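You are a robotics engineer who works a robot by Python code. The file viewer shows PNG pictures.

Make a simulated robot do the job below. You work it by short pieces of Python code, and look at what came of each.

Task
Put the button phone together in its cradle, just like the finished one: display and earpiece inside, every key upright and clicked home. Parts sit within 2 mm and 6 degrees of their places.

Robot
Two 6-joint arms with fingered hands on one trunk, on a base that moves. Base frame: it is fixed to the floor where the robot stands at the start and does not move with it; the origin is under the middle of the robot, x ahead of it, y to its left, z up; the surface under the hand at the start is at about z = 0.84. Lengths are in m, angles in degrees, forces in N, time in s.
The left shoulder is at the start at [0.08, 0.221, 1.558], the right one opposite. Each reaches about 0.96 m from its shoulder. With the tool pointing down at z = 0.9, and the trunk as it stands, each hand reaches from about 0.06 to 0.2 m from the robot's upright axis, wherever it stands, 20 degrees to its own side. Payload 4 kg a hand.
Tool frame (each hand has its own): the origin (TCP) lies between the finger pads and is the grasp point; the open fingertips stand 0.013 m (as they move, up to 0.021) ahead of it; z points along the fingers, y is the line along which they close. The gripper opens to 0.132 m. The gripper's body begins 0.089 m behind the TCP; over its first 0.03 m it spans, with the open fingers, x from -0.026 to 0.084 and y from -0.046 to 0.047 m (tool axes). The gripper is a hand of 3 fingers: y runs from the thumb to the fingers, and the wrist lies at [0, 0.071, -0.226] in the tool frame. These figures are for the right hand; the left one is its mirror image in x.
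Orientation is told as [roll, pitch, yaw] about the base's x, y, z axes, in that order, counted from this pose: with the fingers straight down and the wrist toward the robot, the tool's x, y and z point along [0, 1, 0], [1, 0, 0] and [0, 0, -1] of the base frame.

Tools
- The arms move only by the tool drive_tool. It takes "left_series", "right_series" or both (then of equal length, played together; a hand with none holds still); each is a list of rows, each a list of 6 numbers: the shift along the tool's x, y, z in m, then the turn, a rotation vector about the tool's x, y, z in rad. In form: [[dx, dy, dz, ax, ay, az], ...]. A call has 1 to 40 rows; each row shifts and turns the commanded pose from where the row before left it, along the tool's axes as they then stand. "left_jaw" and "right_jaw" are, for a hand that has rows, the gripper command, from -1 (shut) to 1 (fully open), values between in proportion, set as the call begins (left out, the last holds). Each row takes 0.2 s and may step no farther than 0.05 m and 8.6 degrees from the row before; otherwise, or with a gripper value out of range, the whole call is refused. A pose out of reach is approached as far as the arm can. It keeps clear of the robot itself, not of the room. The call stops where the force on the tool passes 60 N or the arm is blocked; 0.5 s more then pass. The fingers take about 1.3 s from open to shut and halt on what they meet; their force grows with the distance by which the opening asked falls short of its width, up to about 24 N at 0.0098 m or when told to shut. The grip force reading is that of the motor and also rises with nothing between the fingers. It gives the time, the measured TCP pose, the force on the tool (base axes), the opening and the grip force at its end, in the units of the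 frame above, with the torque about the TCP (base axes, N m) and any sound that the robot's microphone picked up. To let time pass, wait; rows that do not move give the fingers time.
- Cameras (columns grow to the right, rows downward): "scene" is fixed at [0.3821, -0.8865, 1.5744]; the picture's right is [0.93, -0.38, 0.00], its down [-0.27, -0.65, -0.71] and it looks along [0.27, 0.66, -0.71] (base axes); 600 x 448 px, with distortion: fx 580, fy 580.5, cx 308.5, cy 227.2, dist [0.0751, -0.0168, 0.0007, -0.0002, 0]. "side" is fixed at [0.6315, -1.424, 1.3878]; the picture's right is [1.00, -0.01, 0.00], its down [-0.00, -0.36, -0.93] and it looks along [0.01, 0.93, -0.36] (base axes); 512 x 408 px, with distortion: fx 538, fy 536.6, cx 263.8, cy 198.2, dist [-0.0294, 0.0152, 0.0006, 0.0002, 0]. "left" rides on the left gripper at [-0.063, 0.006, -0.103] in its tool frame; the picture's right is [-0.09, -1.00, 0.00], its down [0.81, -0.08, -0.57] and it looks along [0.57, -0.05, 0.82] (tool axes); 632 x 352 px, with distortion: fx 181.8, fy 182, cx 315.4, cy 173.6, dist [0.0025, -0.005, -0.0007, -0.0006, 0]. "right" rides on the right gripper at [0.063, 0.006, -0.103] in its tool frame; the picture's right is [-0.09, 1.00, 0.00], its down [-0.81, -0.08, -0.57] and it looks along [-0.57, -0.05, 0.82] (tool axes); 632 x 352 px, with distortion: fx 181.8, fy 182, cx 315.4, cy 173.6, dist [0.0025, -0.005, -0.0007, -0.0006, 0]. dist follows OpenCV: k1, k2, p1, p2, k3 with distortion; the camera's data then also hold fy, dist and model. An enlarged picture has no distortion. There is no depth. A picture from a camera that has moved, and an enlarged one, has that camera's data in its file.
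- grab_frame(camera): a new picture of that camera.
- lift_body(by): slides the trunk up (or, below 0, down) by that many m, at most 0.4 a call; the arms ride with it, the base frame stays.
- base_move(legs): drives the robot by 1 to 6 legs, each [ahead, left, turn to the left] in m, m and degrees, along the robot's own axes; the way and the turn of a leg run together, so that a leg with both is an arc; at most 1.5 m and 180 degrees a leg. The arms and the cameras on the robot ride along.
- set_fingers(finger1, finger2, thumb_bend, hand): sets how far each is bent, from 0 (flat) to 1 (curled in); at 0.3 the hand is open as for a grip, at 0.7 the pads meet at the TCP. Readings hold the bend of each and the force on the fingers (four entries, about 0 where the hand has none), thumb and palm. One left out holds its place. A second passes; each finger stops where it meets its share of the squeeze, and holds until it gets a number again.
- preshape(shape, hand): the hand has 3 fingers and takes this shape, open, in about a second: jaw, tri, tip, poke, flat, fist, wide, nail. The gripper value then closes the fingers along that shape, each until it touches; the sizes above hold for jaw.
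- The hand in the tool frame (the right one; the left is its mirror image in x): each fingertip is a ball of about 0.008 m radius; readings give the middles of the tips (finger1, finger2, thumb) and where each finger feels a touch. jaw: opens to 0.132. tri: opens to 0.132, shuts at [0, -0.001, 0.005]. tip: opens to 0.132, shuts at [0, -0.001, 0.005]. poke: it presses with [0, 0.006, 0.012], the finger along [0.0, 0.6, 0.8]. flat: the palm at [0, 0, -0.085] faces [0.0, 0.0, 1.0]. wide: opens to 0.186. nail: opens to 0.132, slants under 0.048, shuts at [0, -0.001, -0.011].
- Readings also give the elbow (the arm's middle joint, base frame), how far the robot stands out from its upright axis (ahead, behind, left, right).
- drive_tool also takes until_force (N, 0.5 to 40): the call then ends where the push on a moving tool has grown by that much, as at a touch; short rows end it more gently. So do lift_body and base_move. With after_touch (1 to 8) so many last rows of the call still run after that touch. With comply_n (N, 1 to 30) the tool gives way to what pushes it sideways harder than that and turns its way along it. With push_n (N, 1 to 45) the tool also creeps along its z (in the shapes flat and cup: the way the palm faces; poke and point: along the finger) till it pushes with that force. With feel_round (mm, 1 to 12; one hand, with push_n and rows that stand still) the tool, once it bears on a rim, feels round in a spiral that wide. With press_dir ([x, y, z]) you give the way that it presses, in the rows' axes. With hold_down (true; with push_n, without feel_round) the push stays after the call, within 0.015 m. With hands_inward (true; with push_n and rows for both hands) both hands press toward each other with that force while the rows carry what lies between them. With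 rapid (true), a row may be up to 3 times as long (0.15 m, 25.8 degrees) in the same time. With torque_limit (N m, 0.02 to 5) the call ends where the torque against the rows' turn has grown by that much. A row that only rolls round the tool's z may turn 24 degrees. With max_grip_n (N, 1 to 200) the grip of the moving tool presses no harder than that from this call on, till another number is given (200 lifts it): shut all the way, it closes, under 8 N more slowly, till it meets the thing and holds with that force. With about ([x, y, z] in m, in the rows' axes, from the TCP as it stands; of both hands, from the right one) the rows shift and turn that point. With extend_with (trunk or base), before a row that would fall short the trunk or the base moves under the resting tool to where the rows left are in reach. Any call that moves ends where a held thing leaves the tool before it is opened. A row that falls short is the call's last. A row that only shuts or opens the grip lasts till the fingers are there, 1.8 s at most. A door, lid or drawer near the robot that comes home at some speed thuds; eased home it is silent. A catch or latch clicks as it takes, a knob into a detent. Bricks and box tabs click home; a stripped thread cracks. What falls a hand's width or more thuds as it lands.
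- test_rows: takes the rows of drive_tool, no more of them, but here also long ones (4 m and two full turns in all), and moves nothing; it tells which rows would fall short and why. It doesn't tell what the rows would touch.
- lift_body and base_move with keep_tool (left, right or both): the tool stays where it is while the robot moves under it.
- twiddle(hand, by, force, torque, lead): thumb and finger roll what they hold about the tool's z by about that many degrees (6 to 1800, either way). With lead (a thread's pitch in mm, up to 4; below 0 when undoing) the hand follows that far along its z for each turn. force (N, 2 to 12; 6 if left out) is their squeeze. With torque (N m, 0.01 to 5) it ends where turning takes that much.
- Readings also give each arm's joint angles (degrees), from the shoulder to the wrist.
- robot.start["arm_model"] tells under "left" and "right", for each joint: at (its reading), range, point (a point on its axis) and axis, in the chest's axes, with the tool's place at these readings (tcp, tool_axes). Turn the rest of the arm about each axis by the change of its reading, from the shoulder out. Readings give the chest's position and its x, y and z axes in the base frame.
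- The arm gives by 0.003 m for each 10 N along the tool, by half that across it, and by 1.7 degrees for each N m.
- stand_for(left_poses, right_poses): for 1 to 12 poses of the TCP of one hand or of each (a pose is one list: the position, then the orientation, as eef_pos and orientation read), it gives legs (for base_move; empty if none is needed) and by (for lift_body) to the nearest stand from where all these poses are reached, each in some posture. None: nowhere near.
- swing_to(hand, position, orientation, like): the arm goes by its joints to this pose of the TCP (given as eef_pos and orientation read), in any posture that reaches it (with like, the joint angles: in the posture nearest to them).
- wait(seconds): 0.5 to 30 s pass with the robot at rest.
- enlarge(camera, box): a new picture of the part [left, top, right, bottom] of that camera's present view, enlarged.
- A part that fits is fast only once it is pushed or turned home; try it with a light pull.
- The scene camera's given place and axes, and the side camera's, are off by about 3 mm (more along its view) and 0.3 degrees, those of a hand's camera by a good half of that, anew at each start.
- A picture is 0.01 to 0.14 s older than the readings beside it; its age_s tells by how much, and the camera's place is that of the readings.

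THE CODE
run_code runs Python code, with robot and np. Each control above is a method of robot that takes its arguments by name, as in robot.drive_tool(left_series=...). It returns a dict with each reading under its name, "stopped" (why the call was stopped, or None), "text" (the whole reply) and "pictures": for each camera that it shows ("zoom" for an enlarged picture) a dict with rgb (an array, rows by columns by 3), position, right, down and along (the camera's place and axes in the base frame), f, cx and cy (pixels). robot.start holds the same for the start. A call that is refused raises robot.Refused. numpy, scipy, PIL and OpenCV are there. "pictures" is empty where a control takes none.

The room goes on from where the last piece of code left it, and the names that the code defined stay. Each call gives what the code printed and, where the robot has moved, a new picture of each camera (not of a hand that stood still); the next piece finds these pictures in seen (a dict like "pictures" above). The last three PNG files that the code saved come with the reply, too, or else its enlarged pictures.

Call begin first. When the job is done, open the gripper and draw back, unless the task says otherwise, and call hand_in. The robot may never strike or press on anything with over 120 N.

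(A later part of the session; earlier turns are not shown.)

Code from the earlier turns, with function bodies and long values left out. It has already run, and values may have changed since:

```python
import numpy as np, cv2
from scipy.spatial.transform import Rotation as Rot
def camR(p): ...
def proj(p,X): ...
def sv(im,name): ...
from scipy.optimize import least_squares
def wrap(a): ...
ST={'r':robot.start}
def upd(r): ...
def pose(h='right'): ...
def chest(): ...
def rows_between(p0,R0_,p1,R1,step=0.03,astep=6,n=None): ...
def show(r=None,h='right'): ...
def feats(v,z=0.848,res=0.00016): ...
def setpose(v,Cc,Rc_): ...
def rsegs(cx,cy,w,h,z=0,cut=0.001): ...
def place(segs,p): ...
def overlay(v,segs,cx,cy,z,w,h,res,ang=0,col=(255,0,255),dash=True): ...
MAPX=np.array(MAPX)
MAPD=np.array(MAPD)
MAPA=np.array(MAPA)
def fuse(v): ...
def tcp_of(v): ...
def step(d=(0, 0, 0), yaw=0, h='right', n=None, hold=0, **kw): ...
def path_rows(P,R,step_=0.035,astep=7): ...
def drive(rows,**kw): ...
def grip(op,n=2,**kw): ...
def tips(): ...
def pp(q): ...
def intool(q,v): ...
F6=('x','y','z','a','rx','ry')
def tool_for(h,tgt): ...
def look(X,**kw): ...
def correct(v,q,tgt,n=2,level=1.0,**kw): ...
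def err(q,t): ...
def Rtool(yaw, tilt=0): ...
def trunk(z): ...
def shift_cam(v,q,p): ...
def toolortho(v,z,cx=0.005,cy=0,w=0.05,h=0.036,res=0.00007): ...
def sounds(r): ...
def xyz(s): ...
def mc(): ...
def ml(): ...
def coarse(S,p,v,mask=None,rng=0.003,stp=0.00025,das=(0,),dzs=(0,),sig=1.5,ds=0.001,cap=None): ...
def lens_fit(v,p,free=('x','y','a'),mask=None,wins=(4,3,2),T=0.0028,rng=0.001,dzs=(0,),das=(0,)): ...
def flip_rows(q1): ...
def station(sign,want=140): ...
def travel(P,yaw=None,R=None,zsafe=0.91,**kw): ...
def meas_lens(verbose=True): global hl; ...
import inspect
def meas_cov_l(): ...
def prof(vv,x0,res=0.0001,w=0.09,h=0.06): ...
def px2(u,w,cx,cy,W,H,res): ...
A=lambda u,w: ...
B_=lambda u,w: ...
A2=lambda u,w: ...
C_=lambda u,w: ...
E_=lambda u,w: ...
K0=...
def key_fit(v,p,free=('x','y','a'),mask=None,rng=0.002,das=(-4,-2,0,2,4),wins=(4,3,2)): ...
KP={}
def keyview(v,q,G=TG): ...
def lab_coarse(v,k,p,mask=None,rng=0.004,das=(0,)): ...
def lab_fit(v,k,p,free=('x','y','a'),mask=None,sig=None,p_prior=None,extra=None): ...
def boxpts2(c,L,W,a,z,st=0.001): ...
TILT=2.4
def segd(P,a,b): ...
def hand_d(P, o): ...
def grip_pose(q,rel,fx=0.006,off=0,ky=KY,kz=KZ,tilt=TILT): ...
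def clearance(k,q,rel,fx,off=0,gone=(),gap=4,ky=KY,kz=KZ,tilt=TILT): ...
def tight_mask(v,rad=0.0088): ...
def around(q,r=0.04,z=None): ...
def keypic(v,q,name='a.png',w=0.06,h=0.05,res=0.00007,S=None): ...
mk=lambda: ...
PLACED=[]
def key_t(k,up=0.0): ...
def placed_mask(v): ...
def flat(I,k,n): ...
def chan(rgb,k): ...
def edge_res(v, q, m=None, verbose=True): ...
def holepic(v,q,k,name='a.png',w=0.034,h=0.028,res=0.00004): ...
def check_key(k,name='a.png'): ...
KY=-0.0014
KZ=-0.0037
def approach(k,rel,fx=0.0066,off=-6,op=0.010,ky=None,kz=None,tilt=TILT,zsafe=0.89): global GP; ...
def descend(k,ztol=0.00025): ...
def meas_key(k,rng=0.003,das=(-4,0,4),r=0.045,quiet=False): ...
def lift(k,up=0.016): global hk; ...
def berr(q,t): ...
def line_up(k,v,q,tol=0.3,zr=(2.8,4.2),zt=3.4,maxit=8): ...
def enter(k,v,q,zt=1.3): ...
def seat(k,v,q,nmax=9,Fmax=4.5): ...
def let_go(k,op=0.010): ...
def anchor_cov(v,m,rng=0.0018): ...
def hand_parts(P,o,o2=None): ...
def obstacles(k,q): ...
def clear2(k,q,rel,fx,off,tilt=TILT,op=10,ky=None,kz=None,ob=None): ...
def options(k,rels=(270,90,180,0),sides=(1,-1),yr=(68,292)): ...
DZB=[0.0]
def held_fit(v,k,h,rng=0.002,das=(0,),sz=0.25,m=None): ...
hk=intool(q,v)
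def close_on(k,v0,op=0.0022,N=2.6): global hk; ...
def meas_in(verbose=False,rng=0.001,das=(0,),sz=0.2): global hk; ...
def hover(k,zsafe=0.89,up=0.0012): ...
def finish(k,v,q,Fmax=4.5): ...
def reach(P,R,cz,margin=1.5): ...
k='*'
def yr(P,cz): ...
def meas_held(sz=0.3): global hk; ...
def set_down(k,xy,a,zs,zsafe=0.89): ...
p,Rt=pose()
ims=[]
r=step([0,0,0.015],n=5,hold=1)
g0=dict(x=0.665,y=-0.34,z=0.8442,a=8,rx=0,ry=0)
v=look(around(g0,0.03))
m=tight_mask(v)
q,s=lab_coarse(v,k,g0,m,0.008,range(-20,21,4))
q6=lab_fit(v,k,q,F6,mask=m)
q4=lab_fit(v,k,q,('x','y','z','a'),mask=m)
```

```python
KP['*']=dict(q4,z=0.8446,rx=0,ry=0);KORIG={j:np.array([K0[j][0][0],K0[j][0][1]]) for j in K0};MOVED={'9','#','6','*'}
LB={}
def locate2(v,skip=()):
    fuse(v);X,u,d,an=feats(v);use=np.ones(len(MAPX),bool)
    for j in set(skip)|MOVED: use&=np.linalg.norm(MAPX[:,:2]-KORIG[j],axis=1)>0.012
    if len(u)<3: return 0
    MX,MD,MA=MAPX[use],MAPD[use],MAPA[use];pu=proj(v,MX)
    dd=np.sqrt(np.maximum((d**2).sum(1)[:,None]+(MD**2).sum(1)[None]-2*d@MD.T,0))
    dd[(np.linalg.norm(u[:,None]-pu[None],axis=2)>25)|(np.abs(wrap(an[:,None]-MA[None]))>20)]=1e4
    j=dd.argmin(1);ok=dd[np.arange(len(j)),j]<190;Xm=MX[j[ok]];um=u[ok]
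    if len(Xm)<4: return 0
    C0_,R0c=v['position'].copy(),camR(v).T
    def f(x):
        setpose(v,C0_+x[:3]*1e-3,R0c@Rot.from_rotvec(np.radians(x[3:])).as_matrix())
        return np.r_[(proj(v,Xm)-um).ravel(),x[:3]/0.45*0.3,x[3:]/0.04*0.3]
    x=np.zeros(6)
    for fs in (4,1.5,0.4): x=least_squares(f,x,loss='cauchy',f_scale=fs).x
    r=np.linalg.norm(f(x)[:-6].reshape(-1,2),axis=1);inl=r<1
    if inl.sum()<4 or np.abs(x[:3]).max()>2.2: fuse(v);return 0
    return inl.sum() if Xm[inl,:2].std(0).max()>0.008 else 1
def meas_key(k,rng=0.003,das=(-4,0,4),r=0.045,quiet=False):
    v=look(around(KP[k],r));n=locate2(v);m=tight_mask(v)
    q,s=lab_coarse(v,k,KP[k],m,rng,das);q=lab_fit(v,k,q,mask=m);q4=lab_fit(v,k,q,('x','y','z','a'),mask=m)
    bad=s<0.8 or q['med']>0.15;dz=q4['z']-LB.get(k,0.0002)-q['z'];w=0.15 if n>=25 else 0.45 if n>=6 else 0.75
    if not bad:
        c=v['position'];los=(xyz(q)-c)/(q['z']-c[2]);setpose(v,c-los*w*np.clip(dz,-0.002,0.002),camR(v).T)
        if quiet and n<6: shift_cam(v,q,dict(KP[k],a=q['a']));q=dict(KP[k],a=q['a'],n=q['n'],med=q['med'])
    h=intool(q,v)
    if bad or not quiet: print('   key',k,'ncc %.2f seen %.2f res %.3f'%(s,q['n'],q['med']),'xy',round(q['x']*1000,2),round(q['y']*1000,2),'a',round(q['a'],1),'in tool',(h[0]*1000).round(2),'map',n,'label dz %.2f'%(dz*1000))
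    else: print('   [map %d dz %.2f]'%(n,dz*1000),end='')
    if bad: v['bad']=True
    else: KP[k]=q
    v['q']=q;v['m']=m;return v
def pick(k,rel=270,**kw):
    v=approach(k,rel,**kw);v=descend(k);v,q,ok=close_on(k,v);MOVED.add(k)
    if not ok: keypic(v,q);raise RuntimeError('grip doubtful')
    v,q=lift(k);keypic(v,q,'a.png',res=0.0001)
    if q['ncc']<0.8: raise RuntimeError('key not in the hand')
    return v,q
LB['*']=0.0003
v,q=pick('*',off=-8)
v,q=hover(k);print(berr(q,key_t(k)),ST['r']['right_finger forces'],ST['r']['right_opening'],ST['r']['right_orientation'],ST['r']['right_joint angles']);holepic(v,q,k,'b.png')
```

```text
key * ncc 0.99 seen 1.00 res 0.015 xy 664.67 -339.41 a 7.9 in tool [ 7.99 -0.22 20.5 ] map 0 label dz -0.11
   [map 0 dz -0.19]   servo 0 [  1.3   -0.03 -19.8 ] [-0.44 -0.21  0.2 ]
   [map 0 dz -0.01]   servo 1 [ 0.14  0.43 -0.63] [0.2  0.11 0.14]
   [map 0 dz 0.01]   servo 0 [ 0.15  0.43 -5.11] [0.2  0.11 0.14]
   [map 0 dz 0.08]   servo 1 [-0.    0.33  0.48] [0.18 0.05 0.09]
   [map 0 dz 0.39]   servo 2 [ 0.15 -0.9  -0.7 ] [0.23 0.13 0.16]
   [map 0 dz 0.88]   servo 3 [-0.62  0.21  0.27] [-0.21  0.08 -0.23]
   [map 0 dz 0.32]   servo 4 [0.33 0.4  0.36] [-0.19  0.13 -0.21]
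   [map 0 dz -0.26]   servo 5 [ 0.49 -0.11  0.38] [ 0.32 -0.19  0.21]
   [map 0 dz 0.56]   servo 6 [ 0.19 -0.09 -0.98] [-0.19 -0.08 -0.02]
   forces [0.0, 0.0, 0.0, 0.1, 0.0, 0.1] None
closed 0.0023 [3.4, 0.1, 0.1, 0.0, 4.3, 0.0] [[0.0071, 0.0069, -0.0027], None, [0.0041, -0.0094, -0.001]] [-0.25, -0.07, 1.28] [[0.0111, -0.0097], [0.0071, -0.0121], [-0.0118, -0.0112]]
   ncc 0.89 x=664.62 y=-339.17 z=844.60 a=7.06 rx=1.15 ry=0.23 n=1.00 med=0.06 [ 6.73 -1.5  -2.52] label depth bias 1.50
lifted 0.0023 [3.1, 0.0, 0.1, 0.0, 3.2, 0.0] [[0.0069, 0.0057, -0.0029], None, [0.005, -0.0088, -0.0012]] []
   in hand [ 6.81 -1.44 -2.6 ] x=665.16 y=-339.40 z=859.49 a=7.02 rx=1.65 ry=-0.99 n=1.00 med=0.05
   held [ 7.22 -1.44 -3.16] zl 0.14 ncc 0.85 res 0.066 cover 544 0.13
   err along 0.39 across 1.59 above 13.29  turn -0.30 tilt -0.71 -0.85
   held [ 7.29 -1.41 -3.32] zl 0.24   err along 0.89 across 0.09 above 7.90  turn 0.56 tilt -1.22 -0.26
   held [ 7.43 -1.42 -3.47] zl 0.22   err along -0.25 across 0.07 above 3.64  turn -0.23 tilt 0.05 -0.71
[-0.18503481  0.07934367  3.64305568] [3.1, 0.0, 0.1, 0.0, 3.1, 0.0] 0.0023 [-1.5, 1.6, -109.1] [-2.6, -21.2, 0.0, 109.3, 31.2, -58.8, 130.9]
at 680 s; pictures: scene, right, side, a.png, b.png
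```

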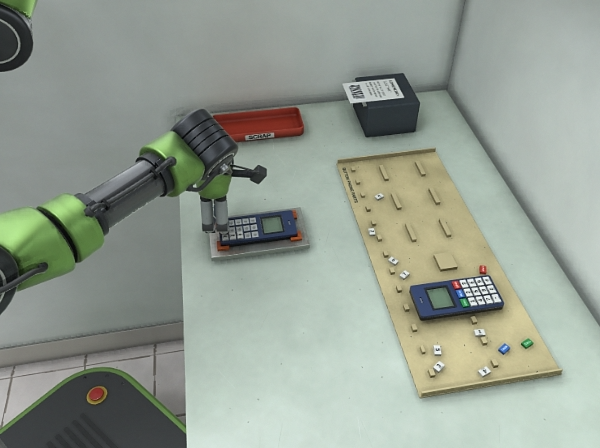

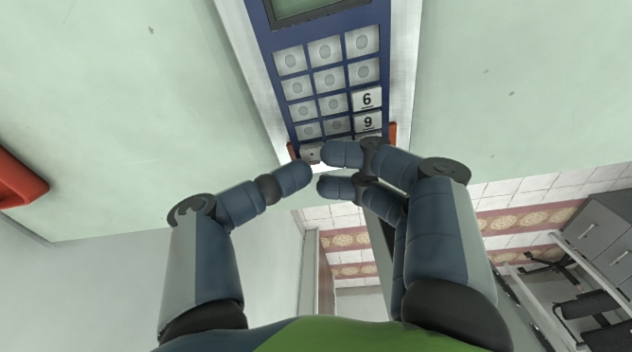

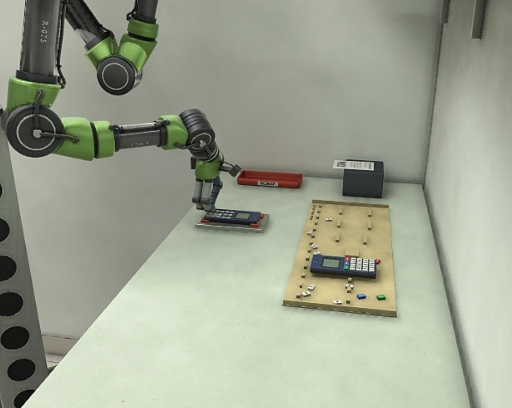

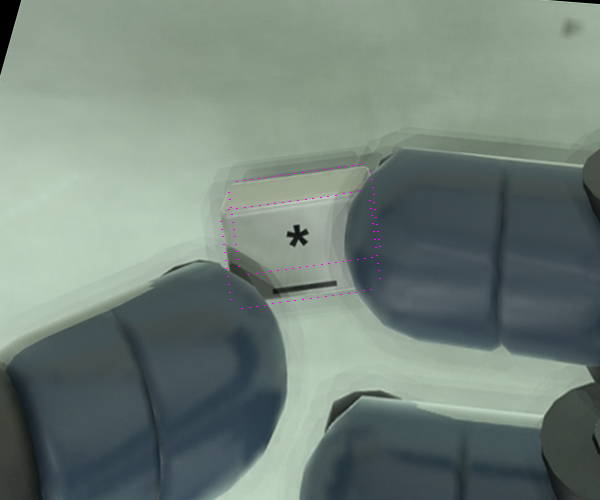

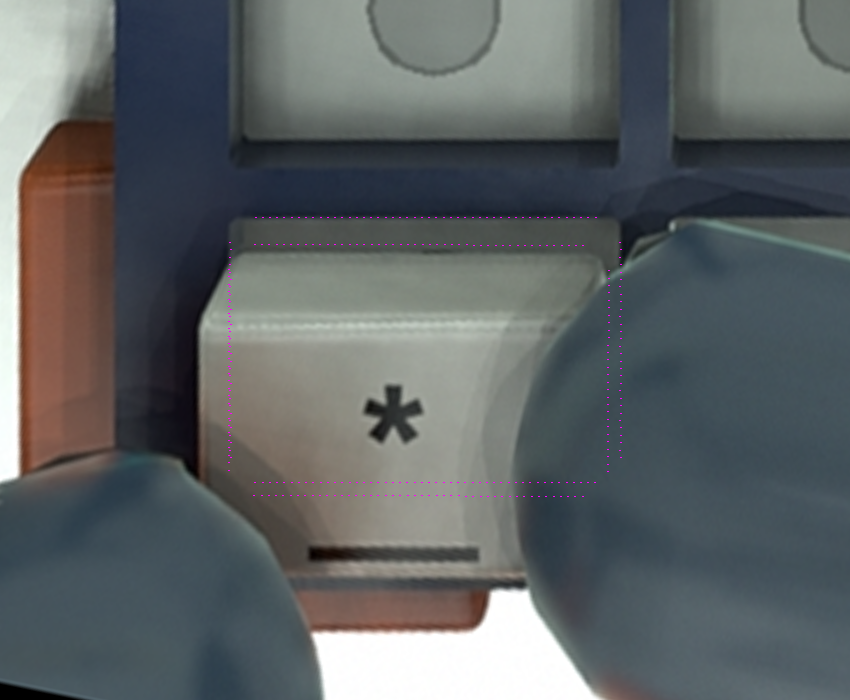

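```python
DZB[0]=0.0009
v,q=meas_in(sz=0.4);err(q,key_t(k))
v,q,ok=finish(k,v,q)
```

```text
held [ 7.37 -1.42 -3.36] zl -0.03   err along -0.32 across 0.09 above 3.53  turn -0.23 tilt 0.04 -0.61
   held [ 7.29 -1.33 -3.36] zl -0.01   err along 0.17 across -0.35 above 1.15  turn -0.48 tilt 0.19 -0.89
    [0.6, 0.6, -0.1] [3.0, 0.0, 0.0, 0.0, 3.2, 0.0] []
   held [ 7.33 -1.31 -3.31] zl -0.08   err along 0.31 across -0.07 above 0.43  turn -0.59 tilt 0.38 -0.53
      [0.31, 0.25, 0.35] [] [3.1, 0.0, 0.0, 0.0, 3.2, 0.1]
   held [ 7.32 -1.32 -3.29] zl -0.02   err along 0.35 across 0.03 above 0.42  turn -0.58 tilt 0.39 -0.50
      [-0.2, -0.18, 0.55] [] [3.1, 0.0, 0.0, 0.0, 3.1, 0.0]
   held [ 7.28 -1.32 -3.25] zl -0.06   err along 0.22 across -0.22 above 0.26  turn -0.65 tilt 0.70 -0.49
      [0.35, 0.12, 1.31] [] [3.1, 0.1, 0.1, 0.0, 3.5, 0.1]
   held [ 7.23 -1.26 -3.2 ] zl -0.08   err along 0.11 across -0.17 above 0.13  turn -0.65 tilt 0.87 -0.43
      [0.01, 0.06, 2.15] [] [3.5, 0.0, 0.0, 0.1, 3.4, 0.0]
   held [ 6.98 -1.01 -3.51] zl 0.47   err along -0.16 across 0.00 above -0.26  turn -0.72 tilt 1.61 0.06
      [0.17, -0.75, 3.42] ['heard: snap'] [3.8, 0.1, 0.0, 0.0, 3.8, 0.0]
released []
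check * ncc 0.97 seen 1.00
   err along -0.05 across -0.04 above 0.00  turn -0.13 tilt 0.00 0.00
   err along -0.08 across -0.03 above -0.04  turn -0.30 tilt 0.44 -0.07
at 688 s; pictures: scene, right, side, b.png, c.png, a.png
```

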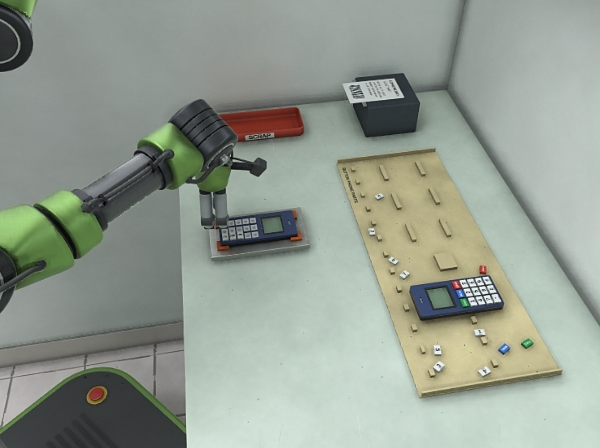

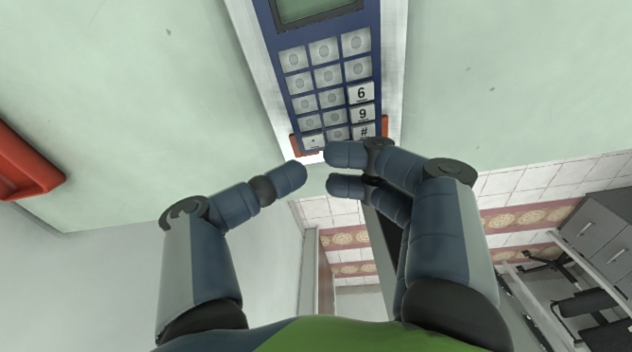

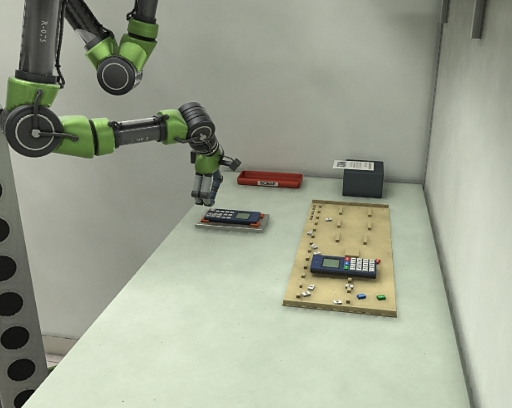

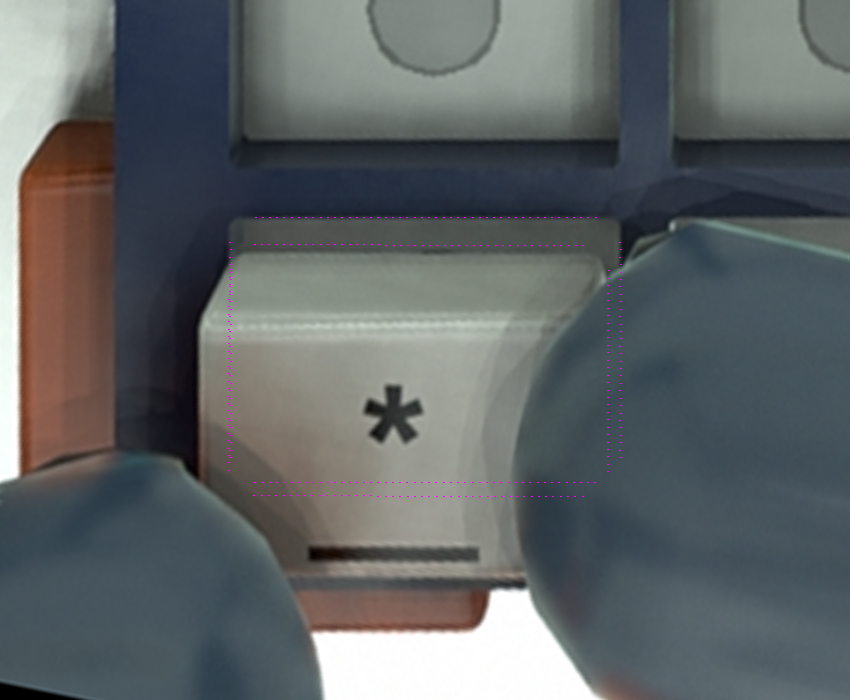

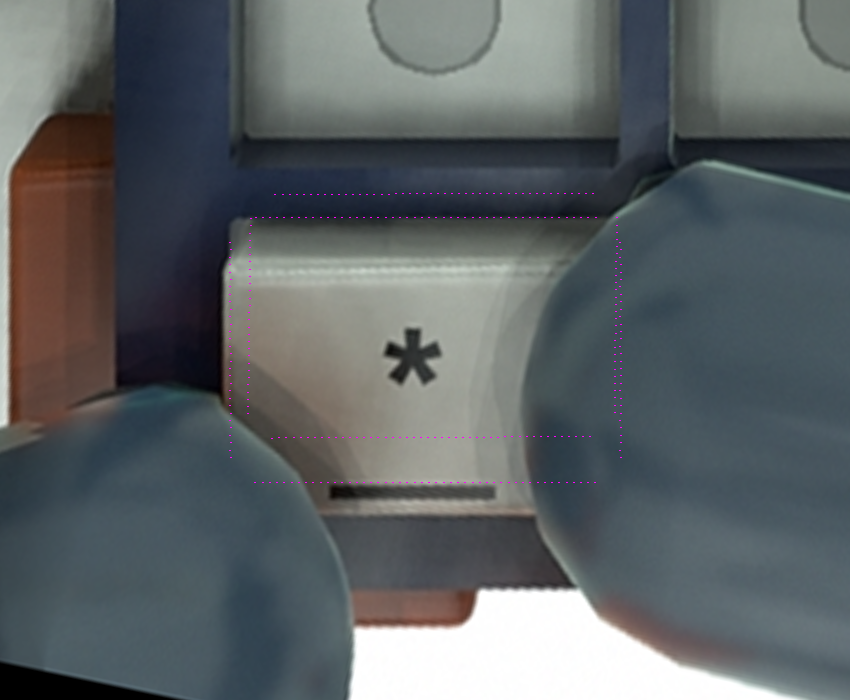

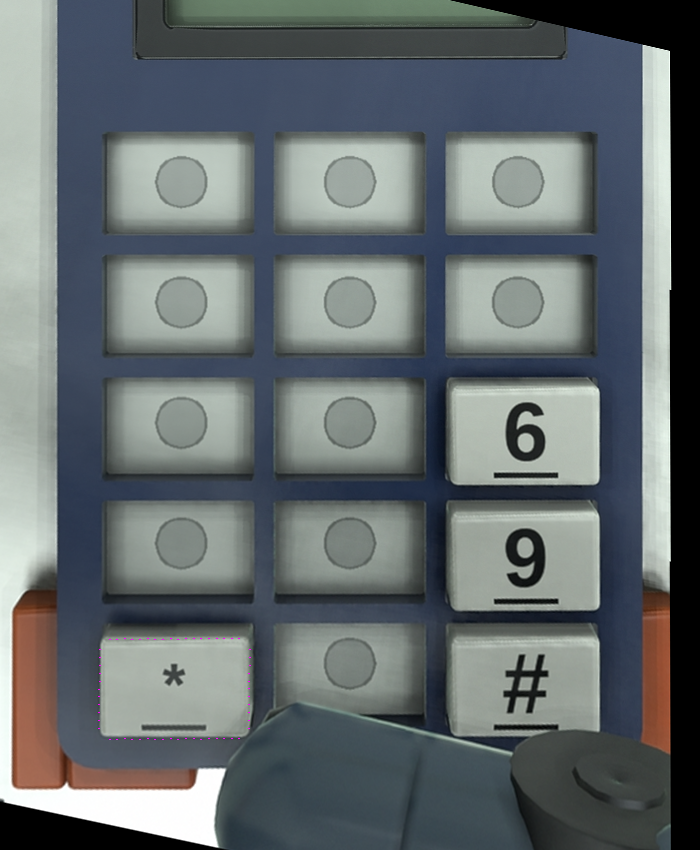

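```python
for j in KP:
    if j in PLACED: continue
    options(j,rels=(270,),sides=(1,),yr=(-1,361))
    print('      yaw',round((KP[j]['a']+263)%360),[cz for cz in (1.35,1.40,1.42,1.44,1.46,1.48,1.5,1.52,1.55,1.58) if all(reach(grip_pose(KP[j],270,0.007,-7,KY,KZ)[0]+[0,0,dz],grip_pose(KP[j],270,0.007,-7,KY,KZ)[1],cz,2) is not None for dz in (0,0.045))])
```

```text
0
   rel 270 yaw 357 fx 0.0066 off -15 tilt -1.0 [(-3.6, 'rail1', 'f2'), (8.4, 'rail3', 'f1')]
      yaw 5 []
2
   rel 270 yaw 238 fx 0.0077 off -15 tilt -1.0 [(-0.0, 'post4', 'f1'), (1.5, 'post3', 'th')]
      yaw 246 [1.35, 1.4, 1.42, 1.44, 1.46, 1.48, 1.5, 1.52, 1.55, 1.58]
5
   rel 270 yaw 247 fx 0.0055 off 1 tilt -1.0 [(0.5, 'key3', 'f1'), (1.7, 'post11', 'f2')]
      yaw 239 [1.35, 1.4, 1.42, 1.44, 1.46, 1.48, 1.5, 1.52, 1.55, 1.58]
3
   rel 270 yaw 16 fx 0.0066 off -7 tilt 2.4 [(-1.0, 'post11', 'th'), (0.6, 'key5', 'f1')]
      yaw 16 []
4
   rel 270 yaw 172 fx 0.0066 off -15 tilt 2.4 [(-1.0, 'post14', 'th'), (-0.3, 'lip', 'f1')]
      yaw 180 [1.35, 1.4, 1.42, 1.44, 1.46, 1.48, 1.5, 1.52, 1.55, 1.58]
1
   rel 270 yaw 343 fx 0.0055 off 1 tilt -1.0 [(2.3, 'post13', 'th'), (3.2, 'keyMENU', 'f2')]
      yaw 335 []
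MENU
   rel 270 yaw 199 fx 0.0055 off 1 tilt -1.0 [(-0.9, 'post13', 'f2'), (0.5, 'post14', 'f1')]
      yaw 191 [1.35, 1.4, 1.42, 1.44, 1.46, 1.48, 1.5, 1.52, 1.55]
CALL
   rel 270 yaw 4 fx 0.0066 off -7 tilt 2.4 [(9.0, 'lip', 'f2'), (9.0, 'phone', 'f2')]
      yaw 4 []
8
   rel 270 yaw 116 fx 0.0055 off 1 tilt -1.0 [(-0.6, 'post5', 'f1'), (3.1, 'post4', 'f2')]
      yaw 108 [1.35, 1.4, 1.42, 1.44, 1.46, 1.48, 1.5, 1.52, 1.55, 1.58]
7
   rel 270 yaw 16 fx 0.0066 off -7 tilt 2.4 [(3.2, 'post7', 'th'), (8.1, 'pad', 'f2')]
      yaw 16 []
END
   rel 270 yaw 222 fx 0.0066 off -15 tilt 2.4 [(-8.2, 'phone', 'f1'), (5.9, 'pad', 'f2')]
      yaw 230 [1.35, 1.4, 1.42, 1.44, 1.46, 1.48, 1.5, 1.52]
at 688 s; pictures: none, as the robot has not moved
```

```python
for j in ['0','3','1','CALL','7']:
    P,R=grip_pose(KP[j],270,0.007,-7,KY,KZ);print(j)
    for cz in (1.42,1.45,1.48,1.50,1.52,1.54,1.56,1.586):
        o=[reach(P+[0,0,dz],R,cz,-5) for dz in (0,0.02,0.04)]
        print('   ',cz,[None if s is None else (int(s[0][3]),round(float(s[0][5]),1)) for s in o])
```

```text
0
    1.42 [None, (22, -115.9), None]
    1.45 [None, None, None]
    1.48 [None, None, None]
    1.5 [None, None, None]
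    1.52 [None, None, None]
    1.54 [None, None, None]
    1.56 [None, None, None]
    1.586 [None, None, None]
3
    1.42 [None, None, None]
    1.45 [(55, -118.8), None, None]
    1.48 [(46, -113.0), (52, -117.0), None]
    1.5 [(39, -108.3), (46, -113.0), (52, -117.0)]
    1.52 [(29, -102.2), (39, -108.3), (46, -113.0)]
    1.54 [None, (29, -102.2), (39, -108.3)]
    1.56 [None, None, (29, -102.2)]
    1.586 [None, None, None]
1
    1.42 [None, (27, -118.6), None]
    1.45 [None, None, (20, -114.1)]
    1.48 [None, None, None]
    1.5 [None, None, None]
    1.52 [None, None, None]
    1.54 [None, None, None]
    1.56 [None, None, None]
    1.586 [None, None, None]
CALL
    1.42 [None, None, None]
    1.45 [None, None, None]
    1.48 [None, None, None]
    1.5 [None, None, None]
    1.52 [None, None, None]
    1.54 [None, None, None]
    1.56 [None, None, None]
    1.586 [None, None, None]
7
    1.42 [None, None, None]
    1.45 [None, None, None]
    1.48 [(41, -116.1), None, None]
    1.5 [(32, -110.3), (41, -116.1), None]
    1.52 [None, (32, -110.3), (41, -116.1)]
    1.54 [None, None, (32, -110.3)]
    1.56 [None, None, None]
    1.586 [None, None, None]
at 688 s; pictures: none, as the robot has not moved
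```

```python
NT=np.array([0,-0.0320,0.0142])
def thumb_on(k,yaw,tilt=-17,back=(0,0),rng=0.006):
    global RG
    if ST['r']['right_shape']!='jaw':
        if pose()[0][2]<0.895: step([0,0,0.90-pose()[0][2]],n=3)
        upd(robot.preshape(shape='jaw',hand='right'))
    if abs(ST['r']['right_opening']-0.042)>0.002: grip(0.042)
    RG=Rtool(yaw,tilt);X=xyz(KP[k])+np.r_[back,0]
    travel(X+[0,0,0.028]-RG@NT,R=RG,zsafe=0.91)
    v=meas_key(k,rng,(-8,-4,0,4,8))
    if v.get('bad'): keypic(v,v['q']);raise RuntimeError('key not where expected')
    X=xyz(KP[k])+np.r_[back,0];p,Rt=tcp_of(v)
    upd(robot.drive_tool(right_series=rows_between(p,Rt,X+[0,0,0.004]-RG@NT,RG,0.008,4)+[[0]*6]))
    for i in range(14):
        r=step([0,0,-0.0006],n=1,hold=2)
        if r['right_finger forces'][4]>0.6 or r['right_mean force'][2]>1.2: break
    else: raise RuntimeError('no touch')
    print('touch after',i,r['right_finger forces'],r.get('right_touch'),r['right_mean force']);return r
def slide(d,N=2,stp=0.002):
    p,Rt=pose();n=max(1,int(np.ceil(np.linalg.norm(d)/stp)));row=list(Rt.T@np.r_[d,0]/n)+[0,0,0]
    r=upd(robot.drive_tool(right_series=[row]*n+[[0]*6],push_n=N,press_dir=[float(a) for a in Rt.T@[0,0,-1]]));show(r);return r
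def peek(k,name=None,c=None):
    c=c or KP[k];v=look(around(c,0.03));locate2(v,skip=[k])
    im=overlay(v,place(rsegs(0,0,0.010,0.015),KP[k]),c['x'],c['y'],KP[k]['z'],0.05,0.05,0.0001)
    if name: sv(im,name)
    return im
k='2';r=thumb_on(k,258);a_=peek(k)
r=slide(0.003*np.array([np.cos(np.radians(-12)),np.sin(np.radians(-12))]),stp=0.001);MOVED.add(k);b_=peek(k)
sv(np.hstack([a_,b_]),'a.png')
```

```text
key 2 ncc 0.99 seen 1.00 res 0.019 xy 752.41 -266.58 a -17.3 in tool [  1.15 -40.56  39.82] map 1 label dz 0.16
touch after 5 [0.0, 0.1, 0.1, 0.0, 1.8, 0.0] [None, None, [-0.0002, -0.0322, 0.0142]] [-0.62, 0.48, 1.71]
t 702.6 stop None pos [0.7501, -0.2934, 0.8738] ori [0.0, -16.9, -101.8] F [-0.6, 0.3, 2.8] open 0.0416 grip 0.2 ff [0.0, 0.0, 0.0, 0.0, 3.2, 0.0]
   >> right_touch: [-, -, [-0.0013, -0.0327, 0.0136]]
at 703 s; pictures: scene, right, side, a.png
```

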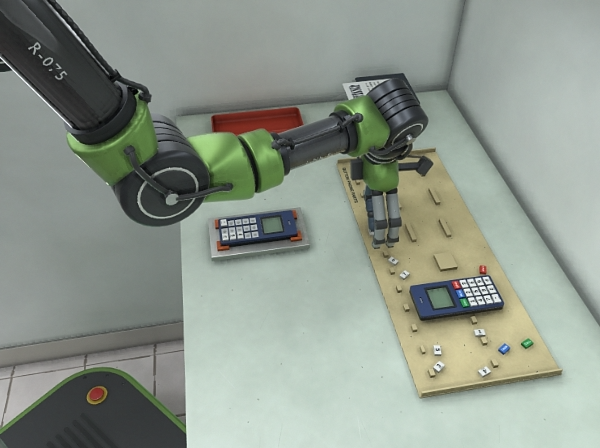

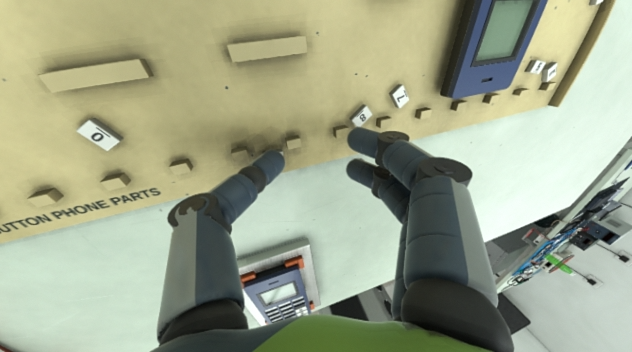

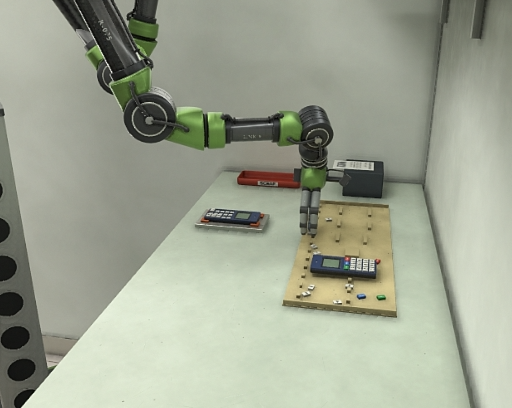

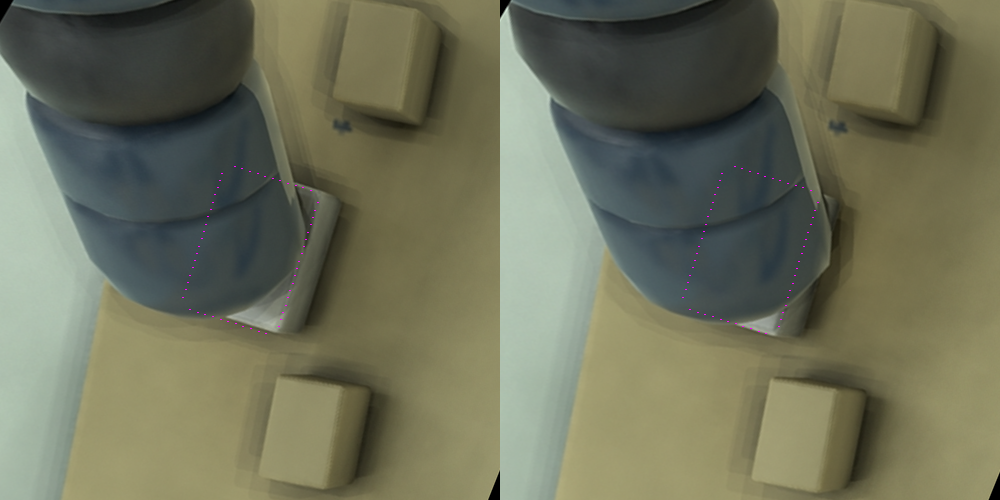

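```python
step([0,0,0.004],n=2);step([0,0,0.035],n=3);MOVED.discard('2')
upd(robot.preshape(shape='nail',hand='right'));grip(0.007);print(tips())
def options2(k,rels=(270,90,180,0),sides=(1,),op=7,cz=(1.40,1.5,1.52)):
    q=KP[k];ob=obstacles(k,q);print(k)
    for rel in rels:
        for sg in sides:
            best=[]
            for off in ((-15,-11,-7,-3,1) if rel in(90,270) else (-20,-15,-10,-5)):
                czs=[c for c in cz if all(reach(grip_pose(q,rel,0.0066*sg,off*sg)[0]+[0,0,dz],grip_pose(q,rel,0.0066*sg,off*sg)[1],c,2) is not None for dz in (0,0.025))]
                if not czs: continue
                for fx in (0.0055,0.0066,0.0077):
                    for tilt in (2.4,0.5):
                        c=clear2(k,q,rel,fx*sg,off*sg,tilt,op=op,ky=-0.0017,kz=-0.0034,ob=ob);best.append((min(c[0][0],2.0)-0.02*abs(off+7)-100*abs(fx-0.0066)-0.08*abs(tilt-2.4),round((q['a']+rel+off*sg)%360),fx*sg,off*sg,tilt,c,czs))
            if best: b=max(best);print('   rel',rel,'yaw %d fx %.4f off %d tilt %.1f'%b[1:5],b[5],b[6])
for j in KP:
    if j not in PLACED: options2(j)
```

```text
[[ 0.012   0.0119 -0.0103]
 [-0.0123  0.0128 -0.0109]
 [ 0.     -0.0129 -0.0129]]
0
   rel 90 yaw 177 fx 0.0066 off -15 tilt 0.5 [(-0.5, 'post1', 'f2'), (3.1, 'post2', 'f1')] [1.4, 1.5, 1.52]
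   rel 180 yaw 267 fx 0.0077 off -15 tilt 2.4 [(2.6, 'rail1', 'f1'), (2.7, 'post2', 'f2')] [1.4, 1.5, 1.52]
   rel 0 yaw 97 fx 0.0055 off -5 tilt 2.4 [(2.1, 'rail3', 'f2'), (6.1, 'post1', 'f1')] [1.4]
2
   rel 270 yaw 238 fx 0.0077 off -15 tilt 0.5 [(0.1, 'post4', 'f1'), (2.4, 'post3', 'th')] [1.4, 1.5, 1.52]
   rel 90 yaw 58 fx 0.0055 off -15 tilt 2.4 [(-0.4, 'post3', 'f1'), (-0.1, 'post4', 'th')] [1.5, 1.52]
   rel 180 yaw 158 fx 0.0066 off -5 tilt 2.4 [(4.4, 'post3', 'th'), (9.0, 'post2', 'f2')] [1.4, 1.5, 1.52]
   rel 0 yaw 323 fx 0.0077 off -20 tilt 0.5 [(-1.4, 'post4', 'f2'), (8.9, 'post3', 'f1')] [1.5, 1.52]
5
   rel 270 yaw 247 fx 0.0055 off 1 tilt 0.5 [(1.0, 'key3', 'f1'), (1.4, 'post11', 'f2')] [1.4, 1.5, 1.52]
   rel 90 yaw 51 fx 0.0066 off -15 tilt 0.5 [(0.6, 'phone', 'f1'), (1.8, 'key3', 'th')] [1.5, 1.52]
   rel 180 yaw 151 fx 0.0066 off -5 tilt 0.5 [(-1.3, 'post10', 'f1'), (1.9, 'post9', 'f2')] [1.4, 1.5, 1.52]
   rel 0 yaw 321 fx 0.0066 off -15 tilt 0.5 [(-0.6, 'key3', 'f2'), (0.6, 'post10', 'th')] [1.52]
3
   rel 270 yaw 24 fx 0.0077 off 1 tilt 2.4 [(-0.2, 'post11', 'th'), (0.4, 'key5', 'f1')] [1.5, 1.52]
   rel 90 yaw 204 fx 0.0066 off 1 tilt 0.5 [(-1.8, 'post11', 'f1'), (-0.7, 'lip', 'f1')] [1.4, 1.5, 1.52]
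   rel 180 yaw 288 fx 0.0066 off -5 tilt 0.5 [(-2.0, 'lip', 'f2'), (-0.2, 'post11', 'f2')] [1.5, 1.52]
   rel 0 yaw 93 fx 0.0077 off -20 tilt 0.5 [(0.4, 'key5', 'f2'), (0.8, 'post10', 'f1')] [1.4, 1.5, 1.52]
4
   rel 270 yaw 172 fx 0.0077 off -15 tilt 2.4 [(0.2, 'post14', 'th'), (0.9, 'lip', 'f1')] [1.4, 1.5, 1.52]
   rel 180 yaw 92 fx 0.0066 off -5 tilt 0.5 [(-2.2, 'post14', 'f2'), (1.1, 'lip', 'th')] [1.4, 1.5, 1.52]
   rel 0 yaw 257 fx 0.0066 off -20 tilt 0.5 [(-4.5, 'lip', 'f1'), (9.0, 'post11', 'f2')] [1.4, 1.5, 1.52]
1
   rel 90 yaw 159 fx 0.0055 off -3 tilt 2.4 [(-2.2, 'phone', 'f2'), (1.1, 'post12', 'f2')] [1.52]
   rel 180 yaw 247 fx 0.0066 off -5 tilt 0.5 [(-2.2, 'post13', 'f1'), (-0.9, 'phone', 'th')] [1.4, 1.5, 1.52]
   rel 0 yaw 62 fx 0.0055 off -10 tilt 0.5 [(-8.1, 'phone', 'f1'), (-1.3, 'post12', 'f1')] [1.4]
MENU
   rel 270 yaw 199 fx 0.0055 off 1 tilt 0.5 [(-1.2, 'post13', 'f2'), (0.3, 'post14', 'f1')] [1.4, 1.5, 1.52]
   rel 180 yaw 93 fx 0.0066 off -15 tilt 2.4 [(2.1, 'key1', 'f1'), (2.8, 'post13', 'f1')] [1.4, 1.5]
   rel 0 yaw 278 fx 0.0055 off -10 tilt 0.5 [(0.7, 'lip', 'f2'), (1.4, 'post14', 'f2')] [1.4]
CALL
   rel 90 yaw 184 fx 0.0066 off -7 tilt 2.4 [(2.0, 'keyMENU', 'f1'), (7.3, 'post13', 'f2')] [1.4, 1.5, 1.52]
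   rel 180 yaw 266 fx 0.0066 off -15 tilt 2.4 [(4.8, 'lip', 'f2'), (4.9, 'keyMENU', 'f2')] [1.4]
   rel 0 yaw 96 fx 0.0066 off -5 tilt 2.4 [(9.0, 'lip', 'f2'), (9.0, 'phone', 'f2')] [1.4]
8
   rel 270 yaw 116 fx 0.0055 off 1 tilt 0.5 [(-0.5, 'post5', 'f1'), (2.7, 'post4', 'f2')] [1.4, 1.5, 1.52]
   rel 90 yaw 288 fx 0.0066 off -7 tilt 0.5 [(-2.2, 'post6', 'f2'), (-0.7, 'post5', 'th')] [1.5, 1.52]
   rel 180 yaw 20 fx 0.0055 off -5 tilt 2.4 [(-0.1, 'post6', 'th'), (3.2, 'post5', 'f1')] [1.52]
   rel 0 yaw 195 fx 0.0077 off -10 tilt 0.5 [(0.0, 'post6', 'f1'), (0.9, 'post5', 'f2')] [1.4, 1.5, 1.52]
7
   rel 270 yaw 24 fx 0.0066 off 1 tilt 2.4 [(5.7, 'post7', 'th'), (8.0, 'phone', 'th')] [1.52]
   rel 90 yaw 196 fx 0.0066 off -7 tilt 0.5 [(-2.2, 'post6', 'f2'), (1.0, 'post7', 'f1')] [1.4, 1.5, 1.52]
   rel 180 yaw 278 fx 0.0077 off -15 tilt 0.5 [(-7.6, 'phone', 'f2'), (-1.6, 'post7', 'f2')] [1.4, 1.5, 1.52]
   rel 0 yaw 93 fx 0.0077 off -20 tilt 0.5 [(1.0, 'post6', 'f1'), (1.7, 'phone', 'th')] [1.4, 1.5, 1.52]
END
   rel 270 yaw 230 fx 0.0066 off -7 tilt 2.4 [(-8.3, 'phone', 'f1'), (8.3, 'pad', 'f2')] [1.4, 1.5, 1.52]
   rel 180 yaw 142 fx 0.0066 off -5 tilt 0.5 [(-0.7, 'pad', 'f1'), (9.0, 'phone', 'f2')] [1.4, 1.5, 1.52]
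at 709 s; pictures: scene, right, side
```

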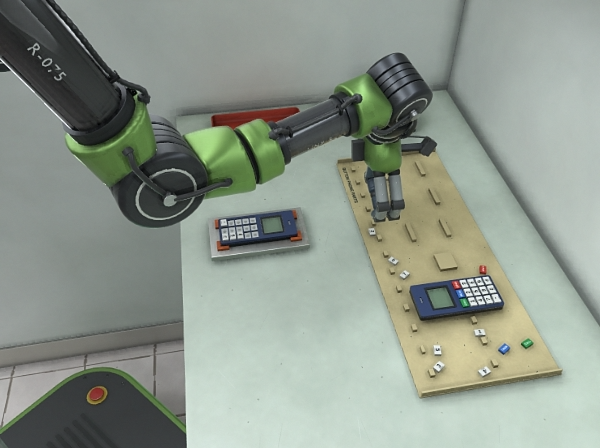

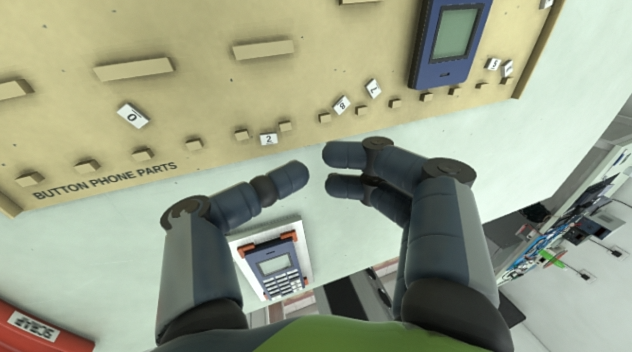

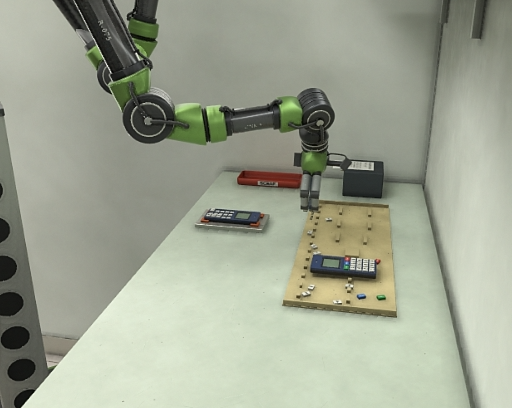

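```python
k='7';grip(0.010);trunk(1.508)
P,R=grip_pose(KP[k],270,0.0066,-1,KY,-0.0035)
for dz in (0,0.01,0.02,0.03,0.04): s=reach(P+[0,0,dz],R,chest()[0][2],-5);print(dz,None if s is None else np.round(s[0],1))
travel([0.745,-0.36,0.885],R=Rtool(70,2.4),zsafe=0.89)
rows=path_rows(P+[0,0,0.02],R);print(rows is not None,ST['r']['right_joint angles'])
```

```text
chest [ 0.109  -0.2029  1.5088]
0 [  26.9   37.7    0.    29.   -14.8 -106.8  -20.3]
0.01 [  26.9   35.6    0.    34.7  -15.1 -110.3  -21.3]
0.02 [  26.9   34.2    0.    39.2  -15.5 -113.2  -22.2]
0.03 [  26.9   33.     0.    43.   -15.8 -115.7  -22.9]
0.04 [  26.9   32.1    0.    46.3  -16.1 -118.1  -23.7]
False [19.4, 19.0, 0.0, 67.9, -37.9, -106.6, -65.9]
at 726 s; pictures: scene, right, left, side
```

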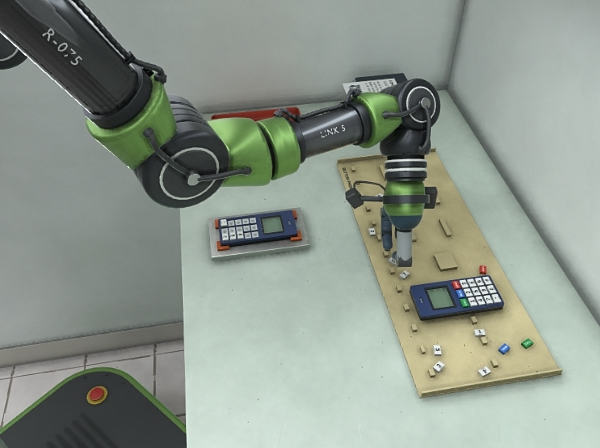

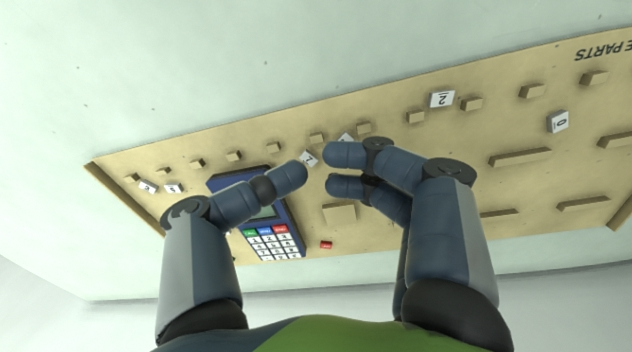

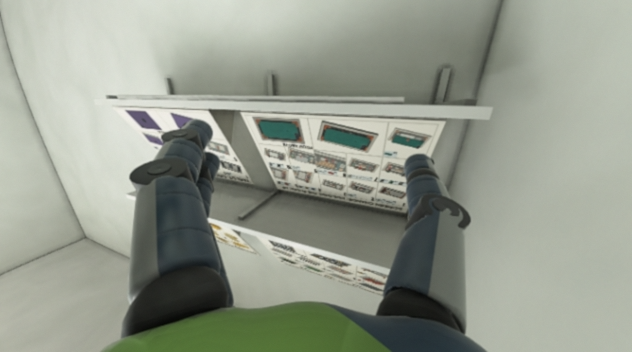

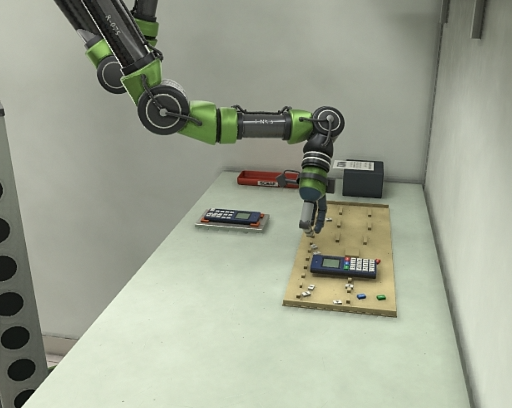

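```python
p,Rt=pose();Pm=P+[0,0,0.018]
rows=rows_between(p,Rt,Pm,Rtool(55,2.4),0.01,5)+rows_between(Pm,Rtool(55,2.4),Pm,R,0.01,5)
rr=robot.test_rows(right_series=rows+rows_between(Pm,R,P,R,0.01,5));print(rr['text'][:600])
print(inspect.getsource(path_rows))
```

```text
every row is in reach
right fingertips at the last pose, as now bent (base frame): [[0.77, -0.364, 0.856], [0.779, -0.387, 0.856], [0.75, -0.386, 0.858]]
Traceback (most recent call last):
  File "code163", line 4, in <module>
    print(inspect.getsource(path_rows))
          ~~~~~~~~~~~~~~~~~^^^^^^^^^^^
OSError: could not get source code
at 726 s; pictures: scene, side
```

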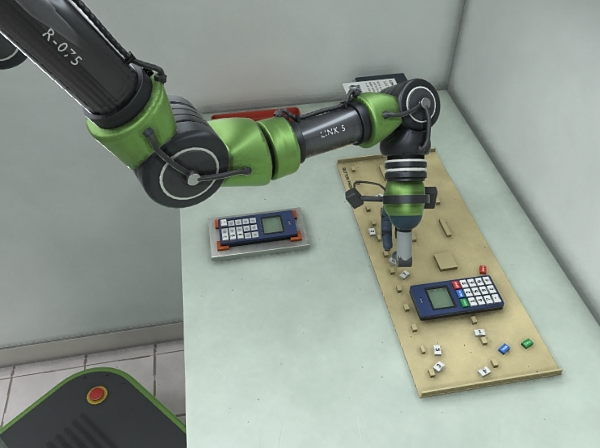

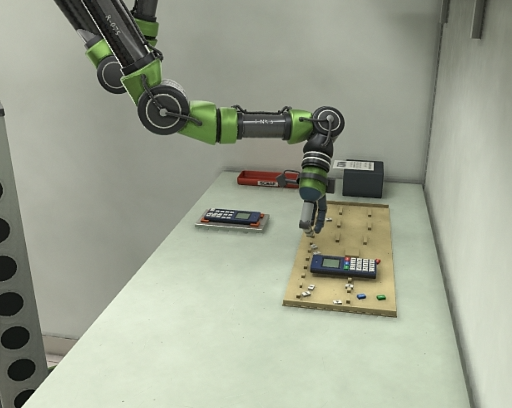

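```python
drive(rows);show(ST['r']);print(ST['r']['right_joint angles'],chest())
GP=dict(rel=270,fx=0.0066,off=-1,ky=KY,kz=-0.0035,tilt=TILT)
v=meas_key(k,0.006,(-8,-4,0,4,8));assert not v.get('bad')
v=descend(k);v,q,ok=close_on(k,v);MOVED.add(k);keypic(v,q,'b.png',res=0.0001)
if ok: v,q=lift(k);keypic(v,q,'a.png',res=0.0001)
```

```text
t 728.5 stop None pos [0.7626, -0.3813, 0.864] ori [0.1, 2.3, 22.6] F [-0.1, 0.7, -0.9] open 0.0096 grip 0.1 ff [0.0, 0.1, 0.1, 0.0, 0.0, 0.0]
[27.0, 32.3, 0.0, 43.0, -15.7, -114.5, -22.9] (array([ 0.1089, -0.2037,  1.5074]), 28.1)
   key 7 ncc 0.99 seen 1.00 res 0.015 xy 758.34 -374.65 a 113.4 in tool [ 7.42 -1.13 14.08] map 23 label dz -0.06
   [map 24 dz -0.05]   servo 0 [ -0.76   0.58 -13.07] [-0.07  0.05 -0.21]
   [map 26 dz -0.05]   servo 1 [ 0.72 -0.37 -0.25] [-0.17  0.11 -0.17]
   [map 27 dz -0.06]   servo 0 [ 0.72 -0.37 -4.75] [-0.17  0.1  -0.17]
   [map 24 dz 0.00]   servo 1 [-0.12 -0.06 -0.3 ] [-0.13  0.08 -0.17]
   [map 24 dz -0.00]   servo 2 [-0.31 -0.12 -0.3 ] [-0.14  0.12 -0.17]
   [map 30 dz -0.05]   servo 3 [-0.17 -0.49  0.27] [-0.08  0.15 -0.18]
   [map 24 dz -0.03]   servo 4 [-0.03  0.4   0.35] [-0.17  0.11 -0.17]
   [map 30 dz -0.14]   servo 5 [-0.18  0.43 -0.29] [-0.15  0.09 -0.17]
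   [map 22 dz -0.03]   servo 6 [ 0.16 -0.18  0.07] [-0.18  0.13 -0.15]
   forces [0.0, 0.0, 0.0, 0.0, 0.1, 0.0] None
closed 0.0024 [2.8, 0.1, 0.0, 0.0, 4.1, 0.0] [[0.0063, 0.005, -0.0028], None, [0.0049, -0.0088, -0.0018]] [-0.17, -0.24, 1.17] [[0.0116, -0.0105], [0.0069, -0.0113], [-0.0117, -0.0104]]
   ncc 0.97 x=758.24 y=-374.21 z=849.00 a=115.78 rx=0.39 ry=-0.40 n=1.00 med=0.04 [ 6.82 -1.22 -3.37] label depth bias -0.10
lifted 0.0024 [3.0, 0.0, 0.0, 0.1, 3.1, 0.1] [[0.0066, 0.0061, -0.003], None, [0.0042, -0.009, -0.0015]] []
   in hand [ 6.75 -1.15 -3.36] x=757.90 y=-374.09 z=864.09 a=116.03 rx=0.57 ry=-2.44 n=1.00 med=0.04
at 737 s; pictures: scene, right, side, b.png, a.png
```

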